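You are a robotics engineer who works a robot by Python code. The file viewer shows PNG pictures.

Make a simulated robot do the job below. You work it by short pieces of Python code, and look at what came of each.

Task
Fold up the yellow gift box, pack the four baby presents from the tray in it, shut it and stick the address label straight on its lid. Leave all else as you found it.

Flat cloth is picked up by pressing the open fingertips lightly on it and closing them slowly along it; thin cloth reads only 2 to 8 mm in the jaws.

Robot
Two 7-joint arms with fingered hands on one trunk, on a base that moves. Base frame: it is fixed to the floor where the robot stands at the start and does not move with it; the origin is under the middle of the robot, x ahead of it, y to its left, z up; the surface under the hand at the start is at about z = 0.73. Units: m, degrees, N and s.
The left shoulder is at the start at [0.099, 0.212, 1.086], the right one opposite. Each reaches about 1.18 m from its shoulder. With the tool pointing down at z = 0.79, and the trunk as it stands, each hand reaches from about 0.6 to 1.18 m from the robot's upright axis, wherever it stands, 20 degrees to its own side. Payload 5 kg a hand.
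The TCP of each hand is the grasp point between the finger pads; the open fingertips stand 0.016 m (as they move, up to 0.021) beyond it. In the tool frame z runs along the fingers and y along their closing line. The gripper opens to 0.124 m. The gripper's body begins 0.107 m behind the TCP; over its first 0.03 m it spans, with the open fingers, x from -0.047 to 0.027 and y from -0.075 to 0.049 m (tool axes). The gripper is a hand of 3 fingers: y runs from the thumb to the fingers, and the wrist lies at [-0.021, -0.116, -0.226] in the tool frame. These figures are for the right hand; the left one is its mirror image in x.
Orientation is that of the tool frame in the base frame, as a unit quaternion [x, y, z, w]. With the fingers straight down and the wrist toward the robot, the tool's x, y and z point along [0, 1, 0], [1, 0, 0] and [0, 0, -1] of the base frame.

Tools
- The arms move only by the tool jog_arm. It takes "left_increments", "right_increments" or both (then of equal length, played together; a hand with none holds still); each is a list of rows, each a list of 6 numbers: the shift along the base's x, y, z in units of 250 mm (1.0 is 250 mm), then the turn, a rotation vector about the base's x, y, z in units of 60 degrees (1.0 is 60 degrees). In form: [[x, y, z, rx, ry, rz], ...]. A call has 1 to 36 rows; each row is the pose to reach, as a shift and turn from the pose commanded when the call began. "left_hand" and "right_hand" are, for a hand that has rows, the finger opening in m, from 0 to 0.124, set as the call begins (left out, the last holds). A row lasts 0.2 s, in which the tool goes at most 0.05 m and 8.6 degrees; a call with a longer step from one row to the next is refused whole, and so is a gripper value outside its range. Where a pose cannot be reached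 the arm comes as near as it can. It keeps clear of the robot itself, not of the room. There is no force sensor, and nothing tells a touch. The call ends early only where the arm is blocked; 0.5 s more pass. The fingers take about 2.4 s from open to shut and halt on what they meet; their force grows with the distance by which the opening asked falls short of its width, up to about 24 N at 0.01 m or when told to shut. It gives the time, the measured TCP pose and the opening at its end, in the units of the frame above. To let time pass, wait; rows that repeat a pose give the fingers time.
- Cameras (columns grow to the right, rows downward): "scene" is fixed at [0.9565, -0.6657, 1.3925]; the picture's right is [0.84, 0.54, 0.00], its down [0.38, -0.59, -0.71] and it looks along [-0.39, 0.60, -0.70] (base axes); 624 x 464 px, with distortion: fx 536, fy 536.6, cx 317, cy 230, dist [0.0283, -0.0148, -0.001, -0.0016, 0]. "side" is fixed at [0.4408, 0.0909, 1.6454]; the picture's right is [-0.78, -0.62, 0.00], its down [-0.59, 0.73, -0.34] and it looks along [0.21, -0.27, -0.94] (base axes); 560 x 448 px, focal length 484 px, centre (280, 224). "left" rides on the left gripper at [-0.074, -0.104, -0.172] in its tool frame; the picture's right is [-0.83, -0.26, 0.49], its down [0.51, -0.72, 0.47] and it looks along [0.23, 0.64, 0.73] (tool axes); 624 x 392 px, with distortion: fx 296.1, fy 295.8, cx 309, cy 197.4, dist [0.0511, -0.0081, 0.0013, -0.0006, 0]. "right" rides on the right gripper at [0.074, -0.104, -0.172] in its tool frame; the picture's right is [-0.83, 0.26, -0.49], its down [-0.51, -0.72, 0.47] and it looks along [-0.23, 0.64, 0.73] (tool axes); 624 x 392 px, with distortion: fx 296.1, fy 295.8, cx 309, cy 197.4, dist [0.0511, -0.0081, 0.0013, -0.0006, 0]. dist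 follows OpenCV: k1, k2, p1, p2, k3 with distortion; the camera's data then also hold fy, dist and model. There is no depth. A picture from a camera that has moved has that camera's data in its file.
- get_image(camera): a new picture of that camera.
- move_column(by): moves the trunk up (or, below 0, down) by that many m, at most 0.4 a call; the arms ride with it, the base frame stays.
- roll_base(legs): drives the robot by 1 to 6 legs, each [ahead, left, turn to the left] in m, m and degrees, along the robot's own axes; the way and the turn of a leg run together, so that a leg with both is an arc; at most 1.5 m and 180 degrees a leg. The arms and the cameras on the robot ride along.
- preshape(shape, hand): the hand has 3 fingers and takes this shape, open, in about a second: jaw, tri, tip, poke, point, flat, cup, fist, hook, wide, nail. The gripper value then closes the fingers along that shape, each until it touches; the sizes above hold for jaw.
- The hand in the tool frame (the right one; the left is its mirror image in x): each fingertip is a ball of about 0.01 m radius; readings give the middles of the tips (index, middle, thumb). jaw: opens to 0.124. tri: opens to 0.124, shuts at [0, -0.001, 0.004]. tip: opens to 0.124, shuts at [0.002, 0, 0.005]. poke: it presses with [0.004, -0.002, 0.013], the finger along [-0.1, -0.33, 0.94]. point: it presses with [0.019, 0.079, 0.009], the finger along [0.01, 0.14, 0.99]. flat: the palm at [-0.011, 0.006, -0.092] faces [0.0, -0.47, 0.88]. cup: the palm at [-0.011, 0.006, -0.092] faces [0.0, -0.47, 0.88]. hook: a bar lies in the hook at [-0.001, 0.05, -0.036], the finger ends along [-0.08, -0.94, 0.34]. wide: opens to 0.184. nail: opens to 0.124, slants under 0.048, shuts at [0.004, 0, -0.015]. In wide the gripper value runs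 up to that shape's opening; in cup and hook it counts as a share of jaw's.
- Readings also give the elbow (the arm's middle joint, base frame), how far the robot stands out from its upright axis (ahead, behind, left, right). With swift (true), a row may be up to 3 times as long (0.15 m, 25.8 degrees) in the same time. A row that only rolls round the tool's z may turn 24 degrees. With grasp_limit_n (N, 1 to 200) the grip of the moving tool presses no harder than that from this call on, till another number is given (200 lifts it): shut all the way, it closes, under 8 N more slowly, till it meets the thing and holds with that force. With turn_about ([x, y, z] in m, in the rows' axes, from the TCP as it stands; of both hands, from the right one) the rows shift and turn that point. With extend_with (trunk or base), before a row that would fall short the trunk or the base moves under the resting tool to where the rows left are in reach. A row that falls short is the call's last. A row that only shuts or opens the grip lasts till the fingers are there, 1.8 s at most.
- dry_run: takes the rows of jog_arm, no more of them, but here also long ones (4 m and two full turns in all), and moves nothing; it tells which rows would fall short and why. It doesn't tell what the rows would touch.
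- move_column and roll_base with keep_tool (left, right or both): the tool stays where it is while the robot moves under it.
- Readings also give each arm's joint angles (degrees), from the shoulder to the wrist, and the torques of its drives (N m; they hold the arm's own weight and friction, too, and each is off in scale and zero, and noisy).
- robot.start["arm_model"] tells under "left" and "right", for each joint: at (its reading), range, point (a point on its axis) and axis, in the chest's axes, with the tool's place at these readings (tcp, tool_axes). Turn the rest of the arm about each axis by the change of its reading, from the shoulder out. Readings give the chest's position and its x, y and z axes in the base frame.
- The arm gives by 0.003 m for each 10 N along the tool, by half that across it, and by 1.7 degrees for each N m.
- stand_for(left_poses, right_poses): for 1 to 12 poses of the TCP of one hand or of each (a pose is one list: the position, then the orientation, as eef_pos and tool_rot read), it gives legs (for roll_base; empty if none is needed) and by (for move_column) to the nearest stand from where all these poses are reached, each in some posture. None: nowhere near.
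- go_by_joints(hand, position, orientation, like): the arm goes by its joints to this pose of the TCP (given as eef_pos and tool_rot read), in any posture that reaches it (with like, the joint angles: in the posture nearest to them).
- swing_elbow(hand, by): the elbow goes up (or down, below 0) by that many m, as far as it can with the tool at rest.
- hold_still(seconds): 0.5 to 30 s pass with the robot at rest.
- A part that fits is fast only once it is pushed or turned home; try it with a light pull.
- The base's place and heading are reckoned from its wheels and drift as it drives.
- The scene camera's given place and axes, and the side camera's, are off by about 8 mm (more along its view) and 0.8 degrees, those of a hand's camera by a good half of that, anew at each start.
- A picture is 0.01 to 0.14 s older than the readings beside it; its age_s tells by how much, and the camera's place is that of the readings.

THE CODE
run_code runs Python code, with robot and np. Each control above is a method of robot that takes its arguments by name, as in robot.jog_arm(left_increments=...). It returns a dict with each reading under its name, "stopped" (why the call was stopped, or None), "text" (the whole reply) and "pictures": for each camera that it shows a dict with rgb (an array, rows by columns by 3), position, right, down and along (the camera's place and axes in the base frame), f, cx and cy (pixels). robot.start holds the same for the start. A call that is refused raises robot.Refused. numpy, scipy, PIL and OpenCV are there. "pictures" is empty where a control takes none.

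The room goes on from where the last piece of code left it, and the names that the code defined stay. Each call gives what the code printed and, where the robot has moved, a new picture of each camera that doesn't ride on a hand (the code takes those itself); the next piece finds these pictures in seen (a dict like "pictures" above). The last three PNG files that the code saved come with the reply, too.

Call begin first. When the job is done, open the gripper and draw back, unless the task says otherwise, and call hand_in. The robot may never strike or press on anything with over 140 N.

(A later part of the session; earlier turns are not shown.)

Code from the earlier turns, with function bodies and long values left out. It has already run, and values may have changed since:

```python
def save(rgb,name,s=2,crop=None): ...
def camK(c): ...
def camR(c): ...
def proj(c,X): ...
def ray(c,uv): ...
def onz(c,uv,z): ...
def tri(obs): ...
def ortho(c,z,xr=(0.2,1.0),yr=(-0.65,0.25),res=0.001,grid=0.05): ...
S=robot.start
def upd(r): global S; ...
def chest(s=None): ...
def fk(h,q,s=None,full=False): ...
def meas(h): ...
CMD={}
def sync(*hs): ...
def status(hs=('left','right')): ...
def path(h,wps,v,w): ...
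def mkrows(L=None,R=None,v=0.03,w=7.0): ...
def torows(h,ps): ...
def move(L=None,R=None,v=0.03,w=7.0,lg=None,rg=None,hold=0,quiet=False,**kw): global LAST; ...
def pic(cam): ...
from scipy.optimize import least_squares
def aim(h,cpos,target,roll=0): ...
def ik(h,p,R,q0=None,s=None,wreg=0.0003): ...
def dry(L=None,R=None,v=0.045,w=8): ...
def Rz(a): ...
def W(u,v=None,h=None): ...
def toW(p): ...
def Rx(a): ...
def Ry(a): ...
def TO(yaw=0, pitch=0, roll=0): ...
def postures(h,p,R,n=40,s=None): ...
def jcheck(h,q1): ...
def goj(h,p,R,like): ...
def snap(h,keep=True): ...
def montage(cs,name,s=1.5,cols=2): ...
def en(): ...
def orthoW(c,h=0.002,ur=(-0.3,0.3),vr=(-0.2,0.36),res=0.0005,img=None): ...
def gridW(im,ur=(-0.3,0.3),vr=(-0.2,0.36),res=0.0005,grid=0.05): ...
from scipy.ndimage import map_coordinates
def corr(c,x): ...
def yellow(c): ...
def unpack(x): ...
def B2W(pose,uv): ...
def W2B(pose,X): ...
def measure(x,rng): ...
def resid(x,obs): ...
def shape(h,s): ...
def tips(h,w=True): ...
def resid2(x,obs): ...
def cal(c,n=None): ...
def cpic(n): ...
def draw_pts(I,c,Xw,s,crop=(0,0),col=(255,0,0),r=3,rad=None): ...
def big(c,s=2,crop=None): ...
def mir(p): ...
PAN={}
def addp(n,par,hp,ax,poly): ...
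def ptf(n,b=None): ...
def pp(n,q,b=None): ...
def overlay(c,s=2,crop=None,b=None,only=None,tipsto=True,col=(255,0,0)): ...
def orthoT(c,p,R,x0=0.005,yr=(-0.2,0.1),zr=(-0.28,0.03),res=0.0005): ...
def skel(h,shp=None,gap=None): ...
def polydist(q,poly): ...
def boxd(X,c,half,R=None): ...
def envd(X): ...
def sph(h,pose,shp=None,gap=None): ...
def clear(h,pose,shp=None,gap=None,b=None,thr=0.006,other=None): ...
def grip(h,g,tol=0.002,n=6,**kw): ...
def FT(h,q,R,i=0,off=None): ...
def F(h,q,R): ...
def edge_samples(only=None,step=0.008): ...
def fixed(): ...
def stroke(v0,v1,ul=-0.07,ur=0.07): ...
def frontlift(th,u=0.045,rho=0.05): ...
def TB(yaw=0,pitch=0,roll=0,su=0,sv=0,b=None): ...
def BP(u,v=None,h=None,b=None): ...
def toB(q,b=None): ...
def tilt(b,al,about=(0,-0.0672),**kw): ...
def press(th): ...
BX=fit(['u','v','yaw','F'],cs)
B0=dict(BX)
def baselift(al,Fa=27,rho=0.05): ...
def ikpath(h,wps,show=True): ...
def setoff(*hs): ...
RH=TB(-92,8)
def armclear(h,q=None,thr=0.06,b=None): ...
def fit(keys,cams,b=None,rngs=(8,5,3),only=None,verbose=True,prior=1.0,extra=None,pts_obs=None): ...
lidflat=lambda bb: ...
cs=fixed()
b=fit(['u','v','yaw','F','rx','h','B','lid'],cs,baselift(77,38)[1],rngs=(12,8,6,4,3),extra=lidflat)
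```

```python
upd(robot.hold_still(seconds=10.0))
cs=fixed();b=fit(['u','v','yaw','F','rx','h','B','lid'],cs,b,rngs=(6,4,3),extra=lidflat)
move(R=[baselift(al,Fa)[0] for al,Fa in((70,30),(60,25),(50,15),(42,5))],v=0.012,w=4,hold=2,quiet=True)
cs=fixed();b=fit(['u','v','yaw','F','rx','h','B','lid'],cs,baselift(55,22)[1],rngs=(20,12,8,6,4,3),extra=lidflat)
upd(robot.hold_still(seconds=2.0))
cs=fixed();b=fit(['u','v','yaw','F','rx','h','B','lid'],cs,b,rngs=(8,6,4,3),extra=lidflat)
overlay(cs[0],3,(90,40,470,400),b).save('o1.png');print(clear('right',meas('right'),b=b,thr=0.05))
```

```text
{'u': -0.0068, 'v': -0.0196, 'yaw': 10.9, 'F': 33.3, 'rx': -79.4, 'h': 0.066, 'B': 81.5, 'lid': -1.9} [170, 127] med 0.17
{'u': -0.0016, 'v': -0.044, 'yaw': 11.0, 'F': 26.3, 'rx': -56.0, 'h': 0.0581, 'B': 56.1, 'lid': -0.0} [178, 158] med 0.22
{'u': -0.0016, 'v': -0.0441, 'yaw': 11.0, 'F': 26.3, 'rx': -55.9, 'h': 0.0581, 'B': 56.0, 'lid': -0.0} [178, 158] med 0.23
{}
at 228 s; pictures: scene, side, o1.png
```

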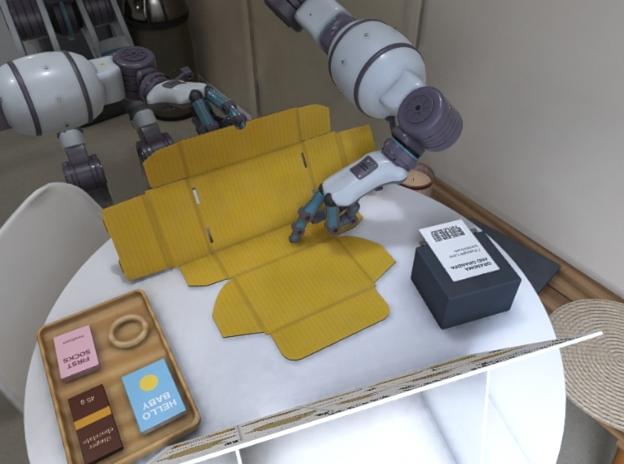

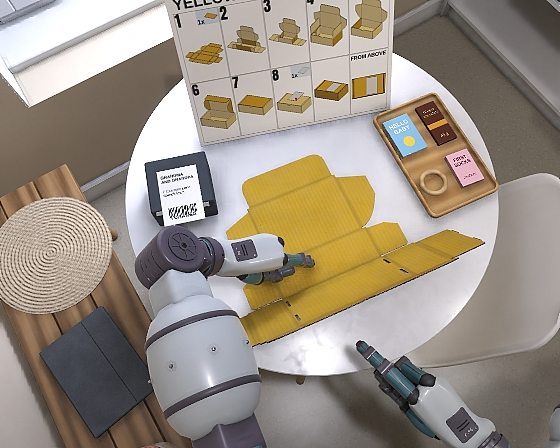

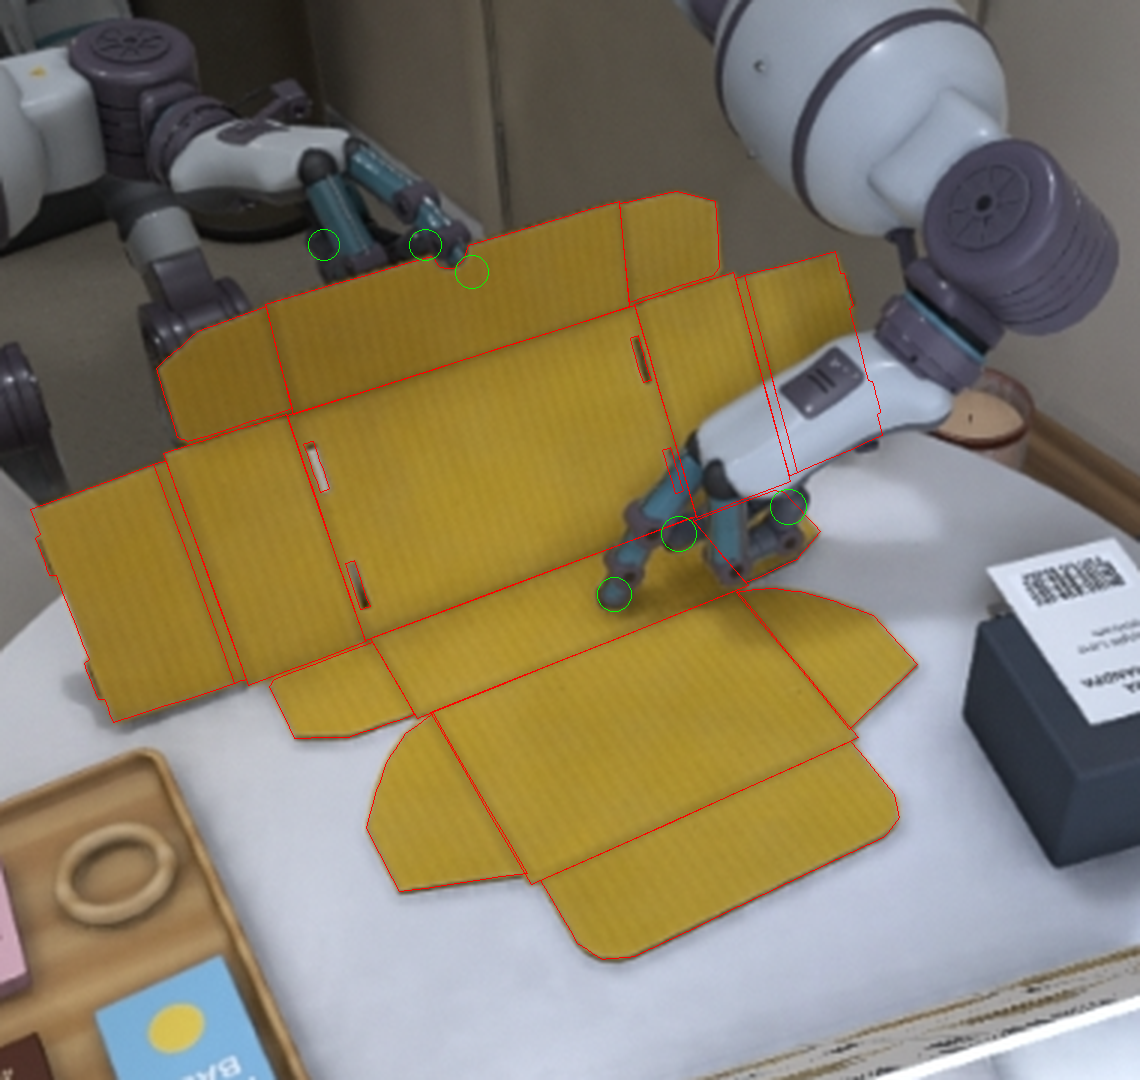

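```python
B0=tilt(b,0,about=(0,0.0672),B=56,lid=0,F=26);B0['h']=0.0015;print({k:round(B0[k],4) for k in('u','v','yaw','h')})
def flip(al,r=0.075,dn=0.0105):
    bb=tilt(B0,-al,about=(0,0.0672));q=pp('base',[-0.02,0.0672-r,dn],bb)
    return F('left',q,TB(np.interp(al,[0,56],[-70,-92]),8,su=-al*0.25,b=B0)),bb
for al in(56,45,30,15,0):
    ps,bb=flip(al);print(al,clear('left',ps,b=bb,thr=0.015))
qs=ikpath('left',[flip(al)[0] for al in(56,30,0)],False)
for q,al in zip(qs,(56,30,0)): print(np.round(q),armclear('left',q,b=flip(al)[1]))
```

```text
{'u': np.float64(0.004), 'v': np.float64(-0.0731), 'yaw': 11.019, 'h': 0.0015}
56 {'base': ('idx3', 0.0)}
45 {'base': ('idx3', 0.1)}
30 {'base': ('idx3', 0.2)}
15 {'base': ('idx3', 0.2)}
0 {'table': ('idx3', 2.8), 'base': ('idx3', 0.1)}
[ 78.  29. -36.  58.  92. -97. -72.] {}
[ 66.  36. -31.  77.  89. -84. -62.] {}
[ 53.  40. -26.  91.  81. -69. -54.] {}
at 228 s; pictures: none, as the robot has not moved
```

```python
move(R=[F('right',[0.12,-0.24,0.17],TO(35,25)),F('right',[0.22,-0.12,0.22],TO(55,15))],quiet=True)
q=tips('left')[0]
move(L=[F('left',q+[0,0,0.04],RH),flip(56,dn=0.025)[0]],v=0.012,quiet=True)
move(L=[flip(al)[0] for al in(56,48,40,32,24,16,8,0)],v=0.008,w=4,hold=2)
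cs=fixed();BX=fit(['u','v','yaw','F','B','lid'],cs,dict(B0,B=52),rngs=(20,12,8,6,4,3))
overlay(cs[0],3,(90,60,470,400)).save('o1.png');print(tips('left')[0],toB(tips('left')[0]))
```

```text
STOPPED: None
time: 229.9
right hand out of reach, approached as far as the arm can: row 7 (row 7: joint 4 at its end (1 is at the shoulder); short by 0.023 m and 3.0 degrees)
right joints allow a turn about the tool's z of: [110.0, -100.0]
right p [ 0.1944 -0.1056  0.8638] err mm [-17.4 183.3 -71.7] rot err [  1.6 -12.9 -21. ] gap 0.1186 point q [81.1, 43.5, -95.5, 143.8, -14.2, -80.6, 81.6] elb [-0.1636, -0.5303, 1.0068]
left p [ 0.4783 -0.0165  0.7311] err mm [ 2.9 -1.8  0.5] rot err [-0.2 -0.4 -0.2] gap 0.0 point q [53.7, 41.0, -28.0, 91.0, 82.1, -67.7, -54.3] elb [0.2023, 0.4359, 0.9102]
{'u': 0.0009, 'v': -0.0754, 'yaw': 10.7, 'F': 24.5, 'B': 54.5, 'lid': -0.8} [163, 179] med 0.15
[-0.0158 -0.0814  0.0113] [-0.0175 -0.0029  0.0113]
at 236 s; pictures: scene, side, o1.png
```

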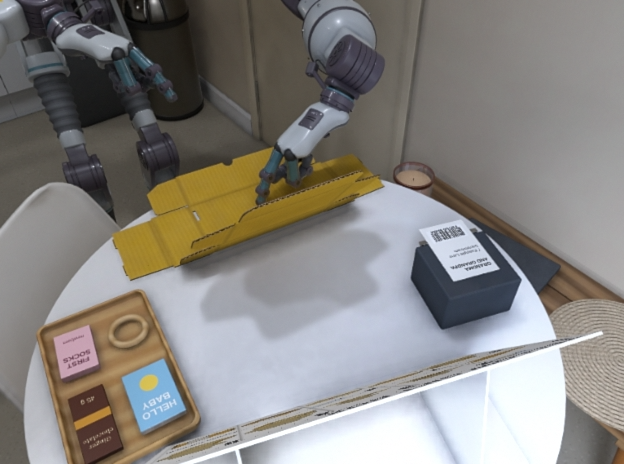

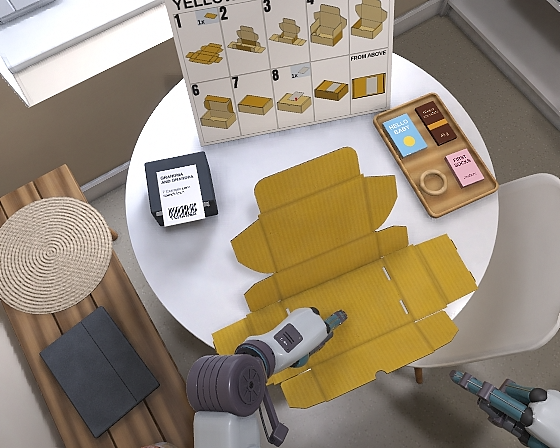

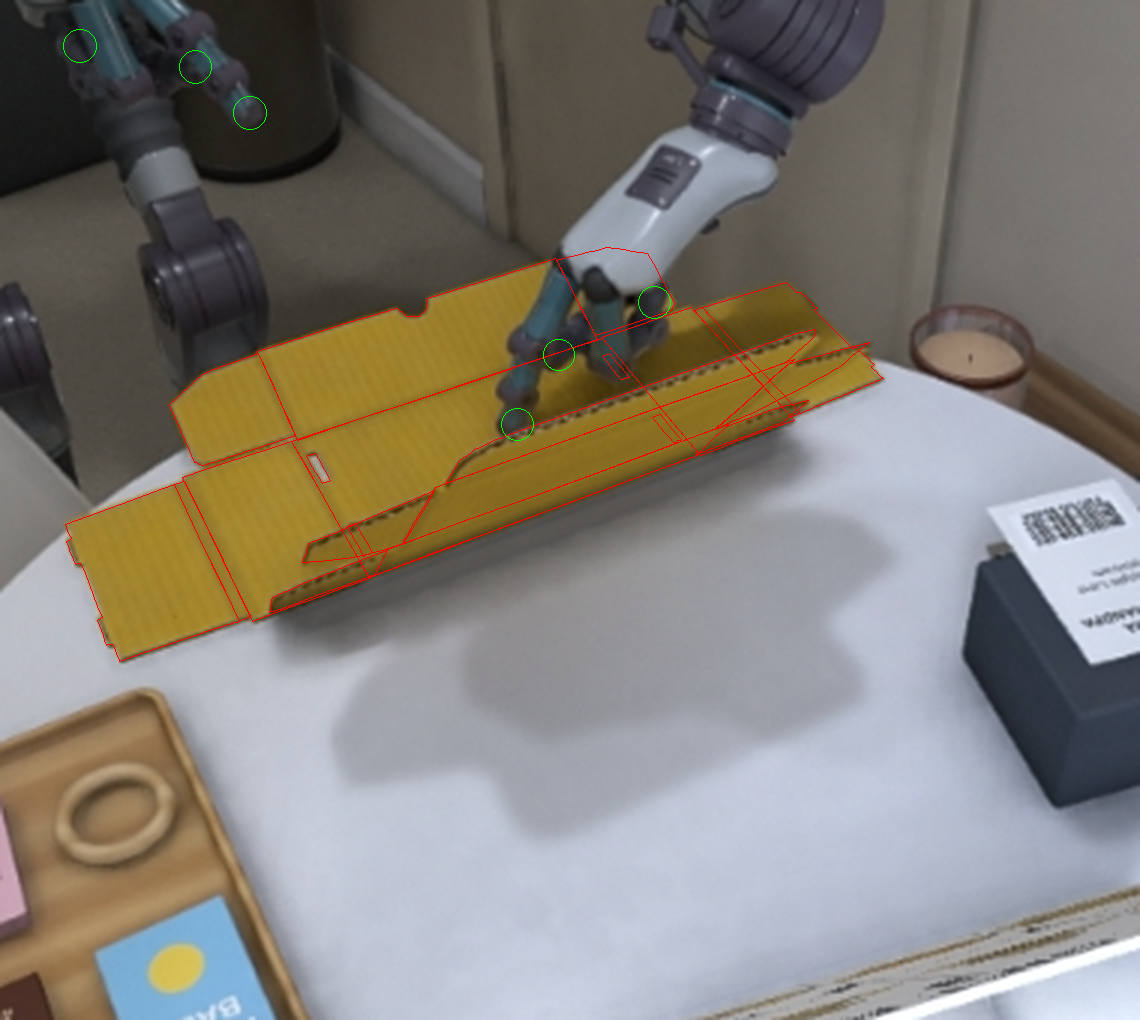

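```python
_move=move
def move(*a,soft=False,**k):
    ok=_move(*a,**k)
    if not ok and not soft: raise RuntimeError('move fell short or was stopped')
    return ok
B0=dict(BX)
def lidpush(th,gap=0.03,u=0.085,d=0.06,roll=52,lag=0.7):
    bb=dict(B0,B=th,lid=0);q=pp('lid',[u,0.1365+d,gap/2-0.0015],bb)
    R=TB(0,0,roll,su=(th-90)*lag,b=B0)
    # finger pads behind the lid
    pad=pp('lid',[u,0.1365+d,-0.0115],bb)
    return (W(pad)-R.apply([-0.003,gap/2+0.01,0.005]),R),bb
RH=TB(-35,12);hp=F('left',BP(0.025,-0.012,0.005),RH)
for th in(54,70,90,110,125):
    ps,bb=lidpush(th,lag=0.9);print(th,toW(ps[0]).round(3),clear('right',ps,'jaw',0.03,bb,thr=0.012,other=(hp,)),clear('left',hp,b=bb,thr=0.02))
pre=(lidpush(54,lag=0.9)[0][0]-lidpush(54,lag=0.9)[0][1].apply([0,0,0.11]),lidpush(54,lag=0.9)[0][1])
ikpath('right',[F('right',[0.16,-0.1,0.2],TO(30,15)),pre]+[lidpush(th,lag=0.9)[0] for th in(54,90,125)]);ikpath('left',[hp]);
```

```text
54 [0.061 0.073 0.117] {'lid': ('idx3', -0.5), 'wR': ('idx2', 1.1)} {'table': ('idx3', -4.1), 'base': ('idx3', -6.8), 'F': ('thb2', 15.8)}
70 [0.068 0.039 0.132] {'lid': ('idx3', -0.3), 'wR': ('mid3', 1.0)} {'table': ('idx3', -4.1), 'base': ('idx3', -6.8), 'F': ('thb2', 15.8)}
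90 [ 0.076 -0.006  0.136] {'lid': ('idx3', 0.1), 'wR': ('mid3', 0.8)} {'table': ('idx3', -4.1), 'base': ('idx3', -6.8), 'F': ('thb2', 15.8)}
110 [ 0.085 -0.051  0.124] {'lid': ('mid3', -0.1), 'wR': ('mid3', 0.5)} {'table': ('idx3', -4.1), 'base': ('idx3', -6.8), 'F': ('thb2', 15.8)}
125 [ 0.091 -0.08   0.106] {'chair': ('wrist', 11.0), 'lid': ('mid3', -0.3), 'wR': ('mid3', 0.2)} {'table': ('idx3', -4.1), 'base': ('idx3', -6.8), 'F': ('thb2', 15.8)}
   [ 95.  52. -86. 137.  21. -72.  74.] 0.0 0.0 [ 0.76 -0.28  0.38] {}
   [ 93.  32. -64.  69.  93. -59.  56.] 0.0 0.0 [ 0.61 -0.22  0.33] {}
   [ 89.  28. -68.  73.  87. -53.  64.] 0.0 0.0 [ 0.58 -0.22  0.3 ] {}
   [ 71.  36. -56. 102.  46. -38.  75.] 0.0 0.0 [ 0.67 -0.31  0.22] {}
   [ 43.  30. -39. 110.  14. -18.  62.] 0.0 0.0 [ 0.66 -0.47  0.1 ] {'chair': 0.016}
   [ 33.  32. -16. 113.  42. -58. -11.] 0.0 0.0 [-0.2  -0.71  0.09] {}
at 236 s; pictures: none, as the robot has not moved
```

```python
def lp(th): return lidpush(th,gap=0.04,lag=0.9 if th<90 else 0.3,roll=48)
for th in(54,90,110,125):
    ps,bb=lp(th);print(th,clear('right',ps,'jaw',0.04,bb,thr=0.012,other=(hp,)))
q=tips('left')[0]
move(L=[F('left',q+[0,0,0.02],None or CMD['left'][1]),F('left',BP(0.025,-0.012,0.025),RH)],quiet=True,v=0.02)
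move(L=[hp],v=0.006,quiet=True)
move(R=[F('right',[0.2,-0.08,0.2],TO(30,15))],quiet=True)
shape('right','jaw');upd(robot.hold_still(seconds=1.0));grip('right',0.06)
ps=lp(54)[0];pre=(ps[0]-ps[1].apply([0,0,0.11]),ps[1])
move(R=[pre]);print(armclear('right'),armclear('left'))
cs=fixed();BX=fit(['u','v','yaw','F','B','lid'],cs);B0=dict(BX)
overlay(cpic('right'),2).save('o1.png')
```

```text
54 {'lid': ('idx3', -0.6), 'wR': ('idx2', 0.7)}
90 {'lid': ('idx3', -0.0), 'wR': ('mid3', 0.6)}
110 {'lid': ('mid3', -2.0), 'wR': ('mid3', -1.6)}
125 {'lid': ('mid3', -3.7), 'wR': ('mid3', -3.2)}
jaw 0.1124 [[0.0084, 0.0724, 0.0036], [-0.0148, 0.06, 0.0049], [0.0027, -0.0631, 0.0051]] None
right gap 0.0607 [[0.0083, 0.0397, 0.0051], [-0.0165, 0.0407, 0.0048], [-0.0001, -0.0411, 0.0037]]
right p [ 0.5185 -0.3345  0.9137] err mm [ 0.3 -0.5  1.4] rot err [0.2 0.4 0.3] gap 0.0607 jaw q [98.6, 31.4, -72.5, 67.0, 98.0, -59.4, 55.0] elb [-0.0276, -0.5036, 1.1016]
{} {}
{'u': 0.0009, 'v': -0.0752, 'yaw': 10.7, 'F': 24.5, 'B': 54.7, 'lid': -1.0} [120, 187] med 0.15
at 248 s; pictures: scene, side, o1.png
```

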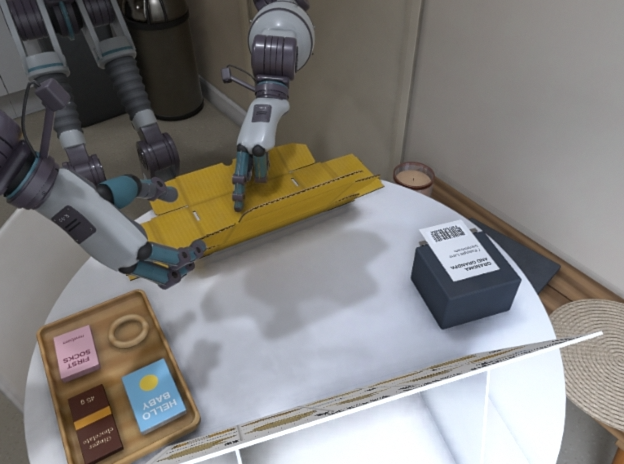

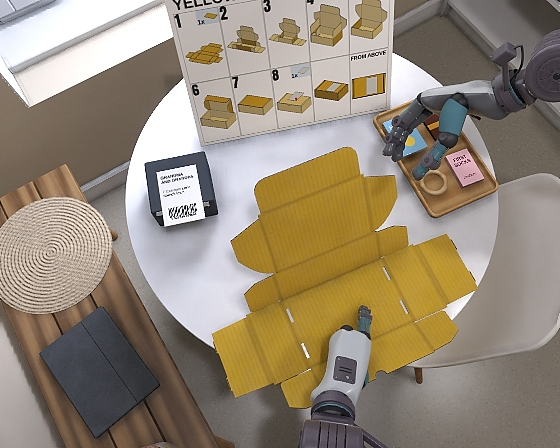

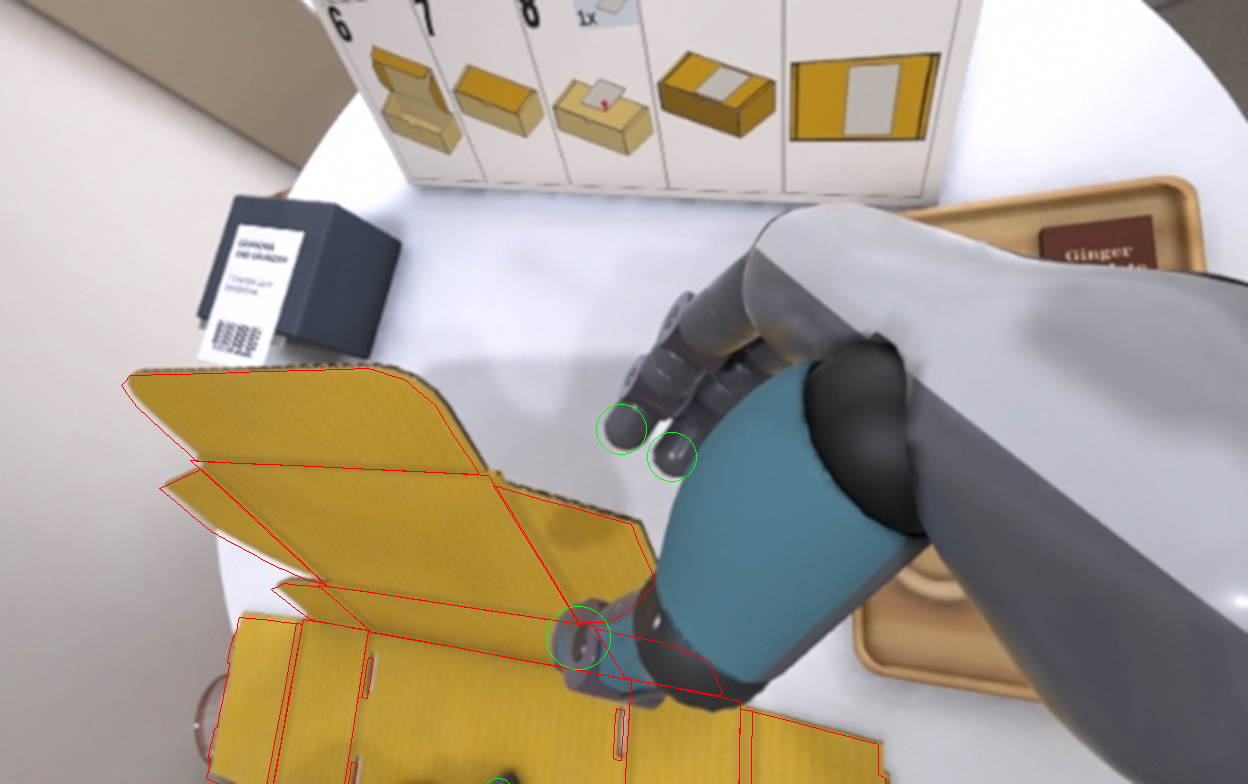

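```python
move(R=[lp(54)[0]],v=0.015,quiet=True);grip('right',0.04)
move(R=[lp(t)[0] for t in(60,70,80,90,100)],v=0.008,w=4,hold=1)
cs=fixed();b=fit(['u','v','yaw','F','B','lid','rx','h'],cs,dict(B0,B=97,lid=6),rngs=(16,12,8,6,4,3),extra=lambda bb:pp('base',(0,-0.0672),bb)[2]-0.002)
overlay(cs[0],3,(90,60,470,400),b).save('o1.png');overlay(cpic('left'),2,b=b).save('o2.png');print(armclear('right'),toB(tips('left')[0],b))
```

```text
right gap 0.0384 [[0.0098, 0.0296, 0.004], [-0.0156, 0.029, 0.0049], [0.0011, -0.0305, 0.0039]]
right p [ 0.43   -0.1945  0.8664] err mm [1.9 1.1 1.6] rot err [-0.2 -0.1  0.3] gap 0.0401 jaw q [82.4, 41.7, -74.1, 106.8, 33.1, -34.4, 93.9] elb [-0.1429, -0.5299, 1.019]
{'u': 0.0005, 'v': -0.0749, 'yaw': 10.7, 'F': 23.2, 'B': 99.1, 'lid': 1.1, 'rx': 0.1, 'h': 0.0022} [181, 93] med 0.14
{} [ 0.0255 -0.0115  0.0105]
at 256 s; pictures: scene, side, o1.png, o2.png
```

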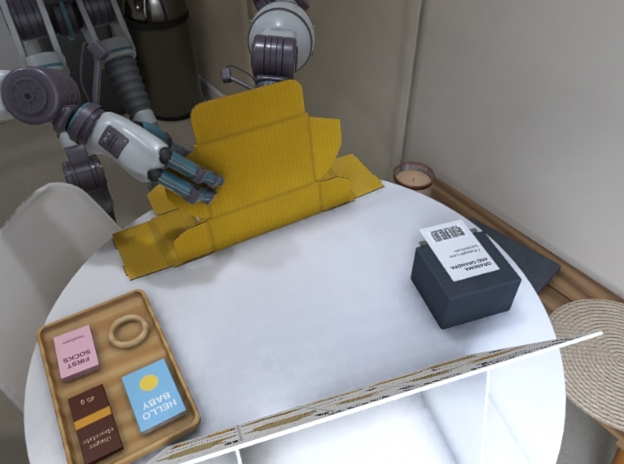

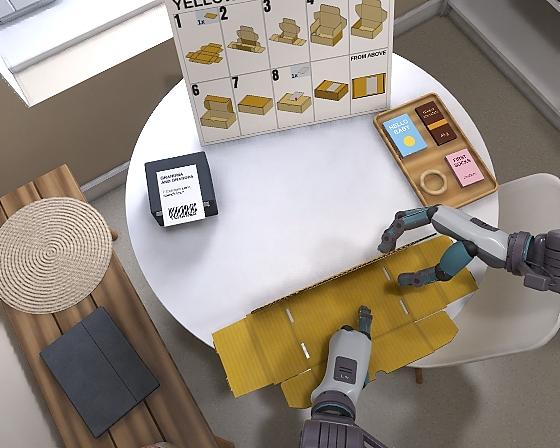

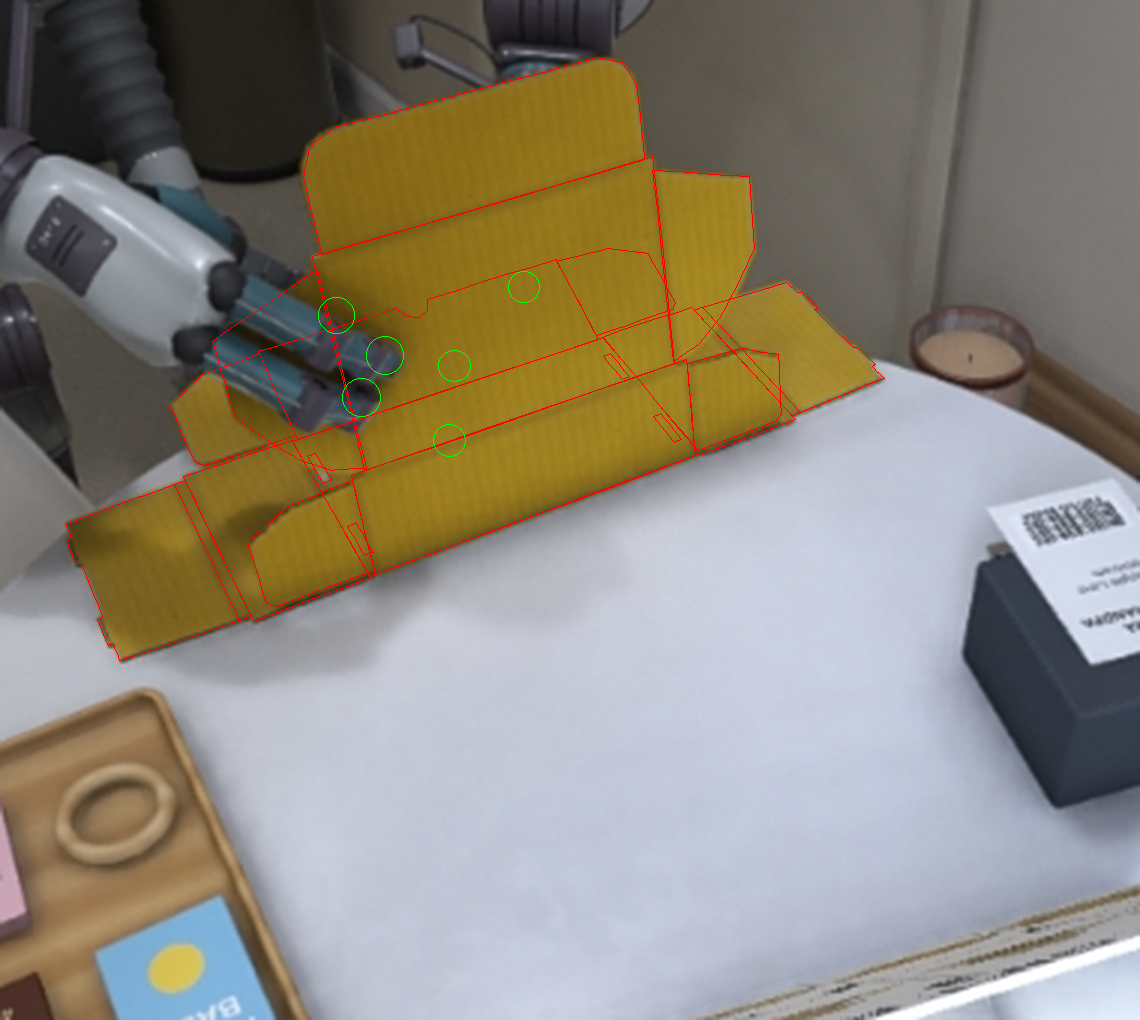

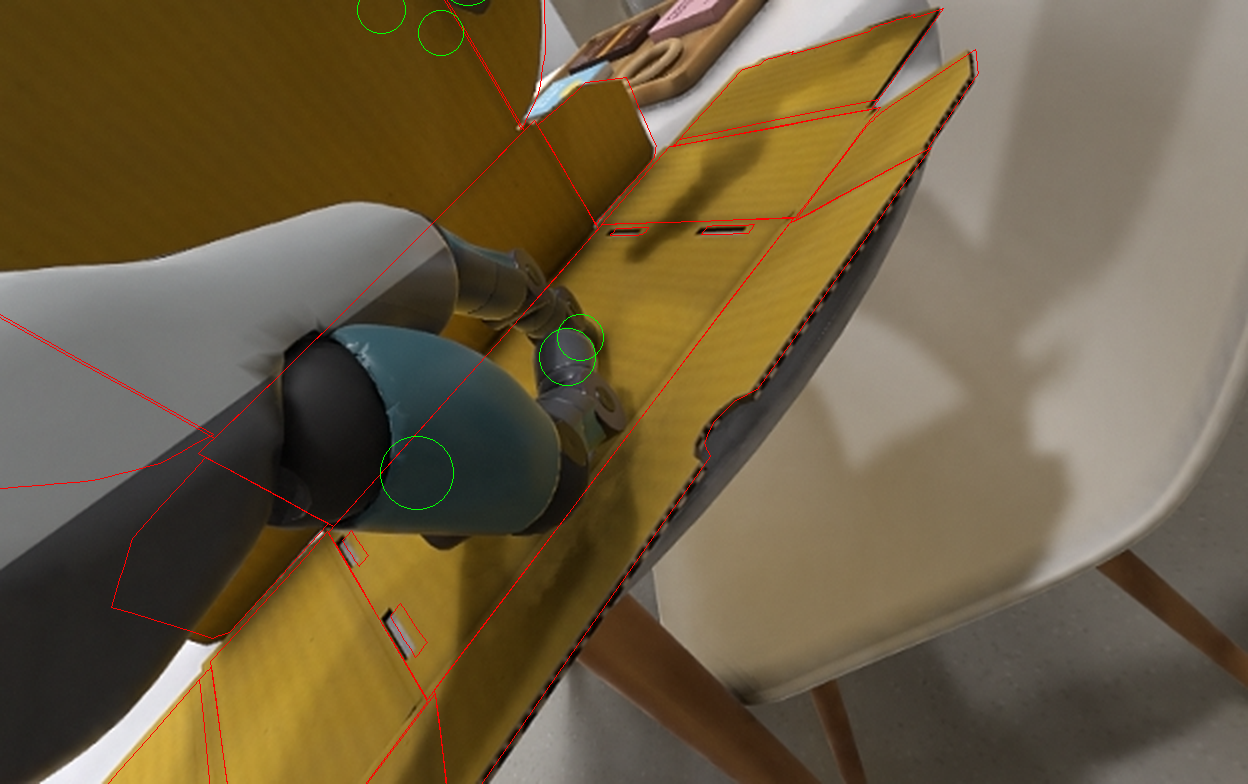

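```python
for q in ikpath('right',[lp(122)[0]]): pass
move(R=[lp(t)[0] for t in(108,115,121)],v=0.008,w=4,hold=1);print(armclear('right'))
upd(robot.hold_still(seconds=10.0))
flatf=lambda bb:pp('base',(0,-0.0672),bb)[2]-0.002
cs=fixed();b=fit(['u','v','yaw','F','B','lid'],cs,dict(B0,B=122,lid=1),rngs=(12,8,6,4,3))
move(R=[lp(t)[0] for t in(110,100,90,82)],v=0.008,w=4,hold=2)
cs=fixed();BX=fit(['u','v','yaw','F','B','lid'],cs,dict(B0,B=92,lid=0),rngs=(16,12,8,6,4,3))
overlay(cs[0],3,(90,60,470,400)).save('o1.png');print(clear('right',meas('right'),thr=0.03))
```

```text
[ 72.  43. -69. 113.  17. -35.  98.] 0.0 0.0 [ 0.71 -0.32  0.24] {}
right p [ 0.3887 -0.174   0.8484] err mm [ 1.4  0.5 -0.5] rot err [-0.2  0.1  0.3] gap 0.0393 jaw q [73.3, 43.2, -69.9, 113.0, 17.6, -34.7, 98.5] elb [-0.1828, -0.5168, 0.9813]
{}
{'u': 0.0007, 'v': -0.0752, 'yaw': 10.7, 'F': 23.9, 'B': 119.0, 'lid': 4.4} [203, 124] med 0.2
right p [ 0.4668 -0.2144  0.8681] err mm [1.7 0.3 0.9] rot err [-0.   0.1  0.2] gap 0.0394 jaw q [91.5, 39.0, -80.0, 97.4, 55.2, -34.3, 85.2] elb [-0.0957, -0.5277, 1.0625]
{'u': 0.0006, 'v': -0.0754, 'yaw': 10.7, 'F': 24.2, 'B': 94.4, 'lid': 1.5} [174, 125] med 0.22
{'lid': ('thb2', 1.5), 'tuck': ('thb1', 21.1), 'wR': ('thb1', -4.0)}
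at 271 s; pictures: scene, side, o1.png
```

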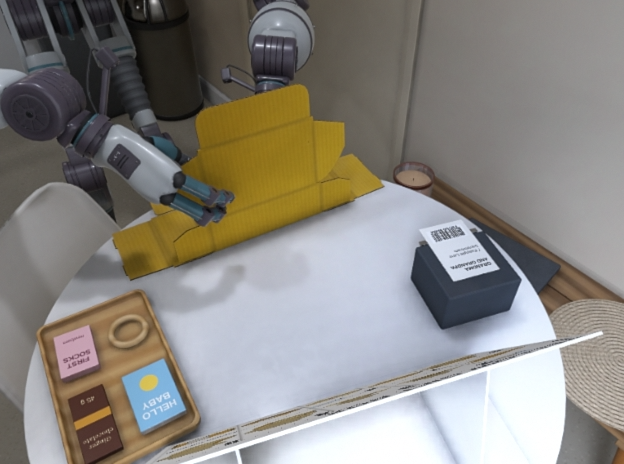

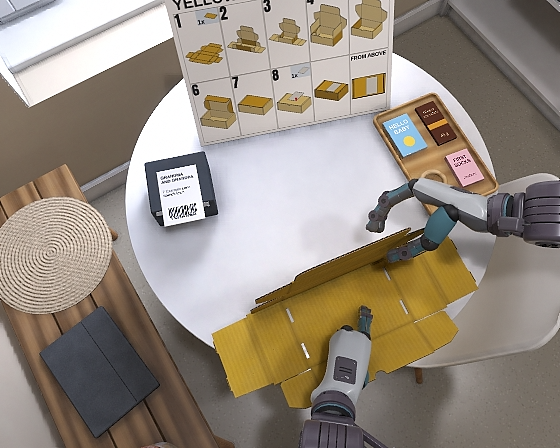

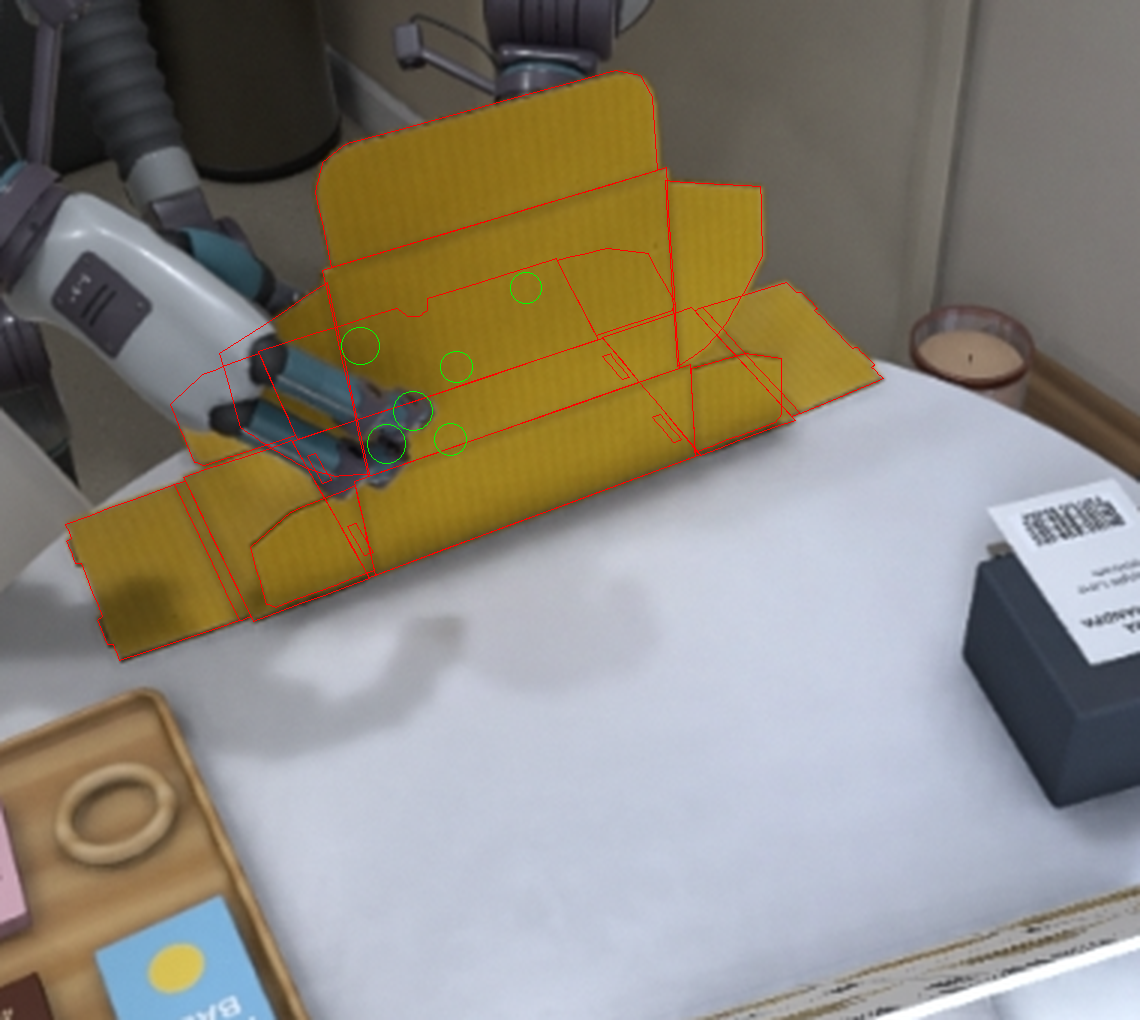

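```python
move(R=[lp(87)[0]],v=0.008,quiet=True);grip('right',0.07)
ps=CMD['right'];move(R=[(ps[0]-ps[1].apply([0,0,0.11]),ps[1])],v=0.02,quiet=True)
move(R=[F('right',[0.18,-0.1,0.2],TO(35,15))],quiet=True)
shape('right','point');upd(robot.hold_still(seconds=1.0))
cs=fixed();BX=fit(['u','v','yaw','F','B','lid'],cs);B0=dict(BX)
def mind(h,pose,bs,shp=None,gap=None,skip=('idx3',),env=True,skippan=()):
    nm,X,r=sph(h,pose,shp,gap);m=np.array([n not in skip for n in nm]);best=(9,None,None)
    for b in bs:
        D=envd(X) if env else {}
        for n in PAN:
            if n in skippan: continue
            R,t=ptf(n,b);q=(X-t)@R; D[n]=np.hypot(polydist(q[:,:2],PAN[n]['poly']),q[:,2])-0.0012
        for n,d in D.items():
            d=np.where(m,d-r,9);i=d.argmin()
            if d[i]<best[0]: best=(round(float(d[i]),4),n,nm[i])
    return best
out=[]
for v_ in(-0.01,0.0,0.01,0.02):
  for yw in(-70,-80,-90):
    for rl in(-10,0,10):
      ps=F('left',BP(0.02,v_,0.011),TB(yw,8,rl));out.append((mind('left',ps,[dict(B0,F=122),dict(B0,F=100)],skip=('idx3','idx2'),env=False,skippan=('base',)),v_,yw,rl))
out.sort(key=lambda x:-x[0][0]);print(out[:6]);print(S['right_fingertips'])
```

```text
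right gap 0.0669 [[0.0081, 0.0452, 0.0048], [-0.0162, 0.0454, 0.0052], [0.0002, -0.0451, 0.005]]
point 0.0 [[0.0186, 0.0788, -0.0009], [-0.0146, -0.0091, -0.0621], [0.0236, 0.04, -0.0328]] None
{'u': 0.0007, 'v': -0.0753, 'yaw': 10.7, 'F': 24.2, 'B': 93.7, 'lid': 2.4} [188, 128] med 0.21
[((0.0096, 'F', 'thb1'), 0.02, -80, 10), ((0.0041, 'F', 'thb1'), 0.02, -70, 0), ((0.0037, 'wL', 'flange'), 0.0, -90, 10), ((0.0015, 'F', 'thb1'), 0.0, -80, 0), ((-0.0, 'wL', 'flange'), 0.01, -70, -10), ((-0.0, 'F', 'thb1'), 0.01, -80, 10)]
[[0.0187, 0.0776, 0.0003], [-0.0132, -0.0089, -0.07], [0.0236, 0.0379, -0.032]]
at 280 s; pictures: scene, side
```

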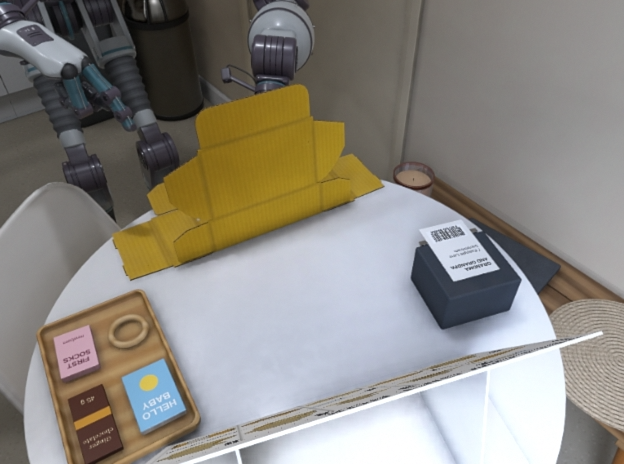

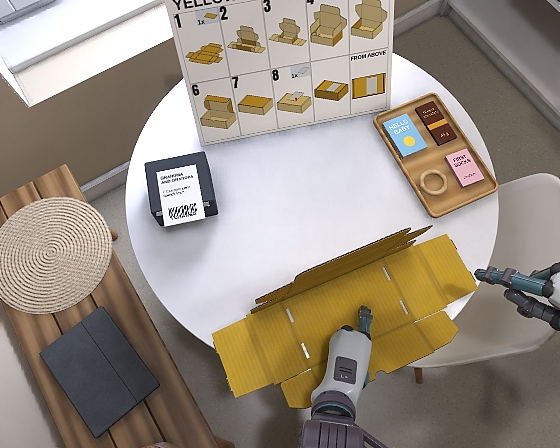

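```python
setoff('right')
RH=TB(-80,8,10);hp=F('left',BP(0.025,0.018,0.004),RH)
def fl(th,u=0.028,rho=0.05):
    bb=dict(B0,F=th);q=pp('F',[u,-0.0672-rho,-0.0115],bb)
    return F('right',q,TB(np.interp(th,[0,90],[15,10]),np.interp(th,[0,30,60,90,135],[58,50,35,22,15]))),bb
for th in(20,30,60,90,120): print(th,clear('right',fl(th)[0],b=fl(th)[1],other=(hp,)))
q=tips('left')[0]
move(L=[F('left',q+[0,0,0.025],CMD['left'][1]),F('left',BP(0.025,0.01,0.03),RH)],R=[F('right',[0.12,-0.17,0.13],TB(20,25)),F('right',BP(0.04,-0.16,0.04),TB(15,48))],quiet=True,v=0.025)
move(L=[F('left',BP(0.025,0.018,0.018),RH),hp],v=0.006,quiet=True)
move(R=[F('right',BP(0.03,-0.15,0.005),TB(15,52)),fl(20)[0]],v=0.01,quiet=True)
move(R=[fl(t)[0] for t in(30,40,50,60,70,80,90)],v=0.008,w=4,hold=1)
cs=fixed()+[cpic('left')];b=fit(['u','v','yaw','F','B','lid'],cs,dict(B0,F=88),rngs=(12,8,6,4,3))
overlay(cs[1],3,(170,170,500,440),b).save('o1.png');overlay(cs[2],2,b=b).save('o2.png')
```

```text
20 {'table': ('idx3', 2.1), 'F': ('idx2', -3.7)}
30 {'F': ('idx3', -2.2)}
60 {'F': ('idx3', -1.9)}
90 {'F': ('idx3', -1.4)}
120 {'F': ('idx3', -0.3)}
right p [ 0.2872 -0.0901  0.7523] err mm [-0.6  1.3 -0.4] rot err [-0.3  0.5  0.5] gap 0.1188 point q [73.1, 29.4, -89.7, 122.5, -12.6, -85.0, 83.7] elb [-0.1081, -0.4442, 0.9258]
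{'u': 0.0, 'v': -0.0716, 'yaw': 10.3, 'F': 87.6, 'B': 92.5, 'lid': 0.9} [178, 115, 94] med 0.5
at 291 s; pictures: scene, side, o1.png, o2.png
```

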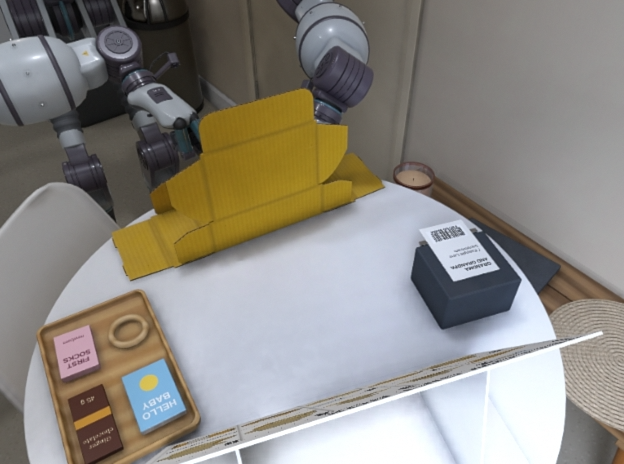

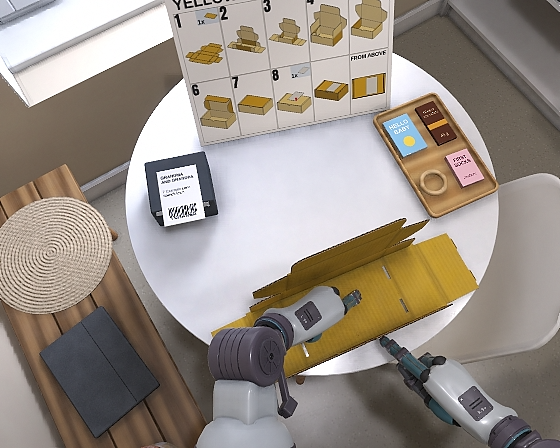

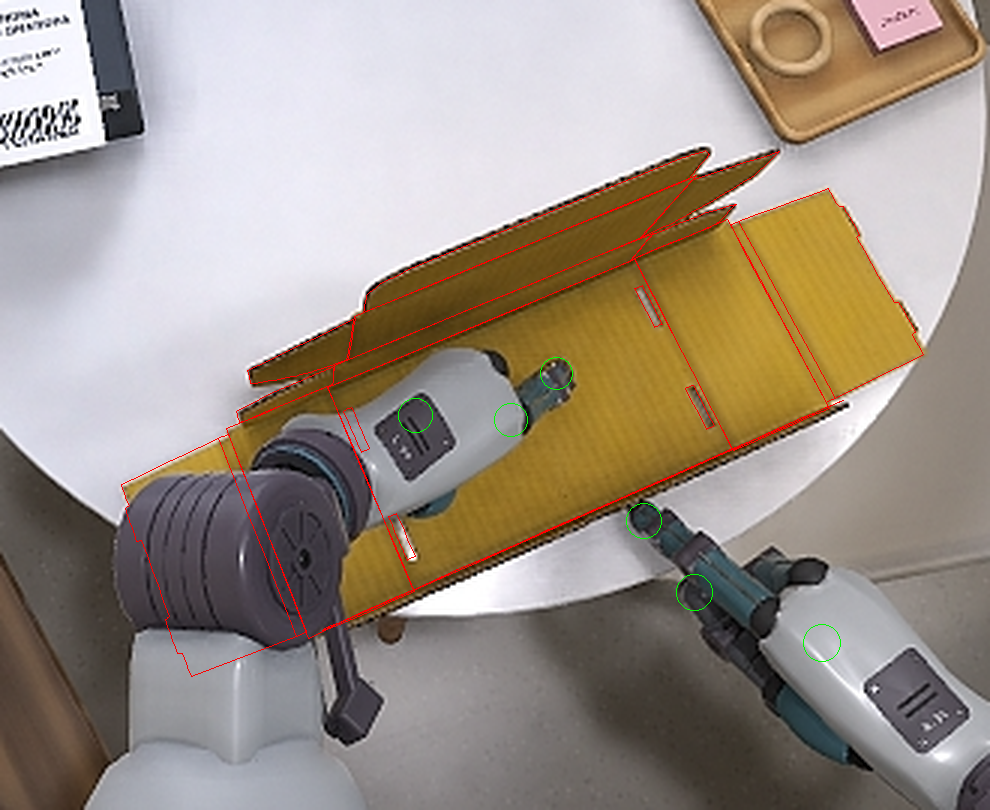

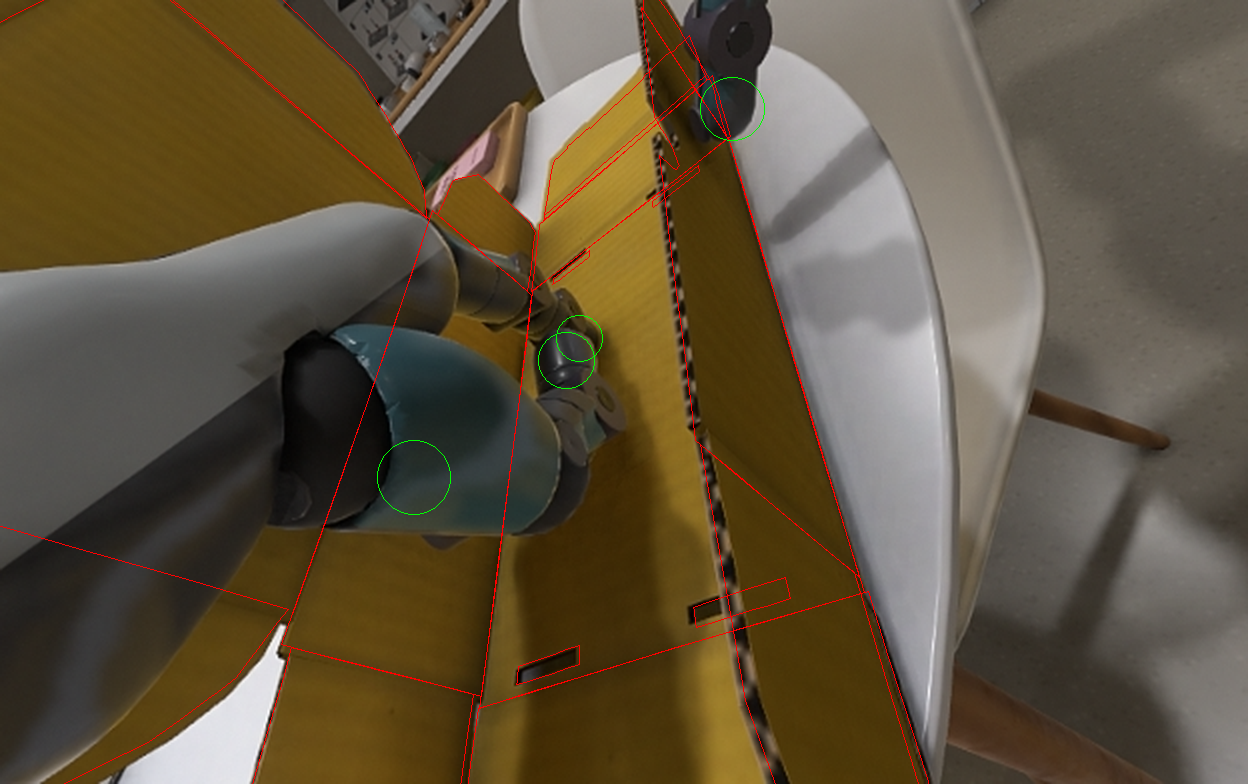

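```python
B0=dict(b)
move(R=[fl(t)[0] for t in(98,105,112,117)],v=0.008,w=4,hold=1,quiet=True)
upd(robot.hold_still(seconds=10.0))
cs=fixed()+[cpic('left')];b=fit(['u','v','yaw','F','B','lid'],cs,dict(B0,F=116),rngs=(12,8,6,4,3))
overlay(cs[2],2,b=b).save('o2.png')
move(R=[fl(t)[0] for t in(105,90,75,65)],v=0.01,w=4,hold=2,quiet=True)
cs=fixed()+[cpic('left')];BX=fit(['u','v','yaw','F','B','lid'],cs,dict(b,F=90),rngs=(16,12,8,6,4,3))
overlay(cs[2],2).save('o1.png')
```

```text
{'u': -0.0001, 'v': -0.0725, 'yaw': 10.5, 'F': 118.8, 'B': 93.0, 'lid': 2.2} [192, 131, 86] med 0.31
{'u': -0.0002, 'v': -0.0724, 'yaw': 10.5, 'F': 93.1, 'B': 93.1, 'lid': 2.2} [189, 115, 102] med 0.37
at 305 s; pictures: scene, side, o2.png, o1.png
```

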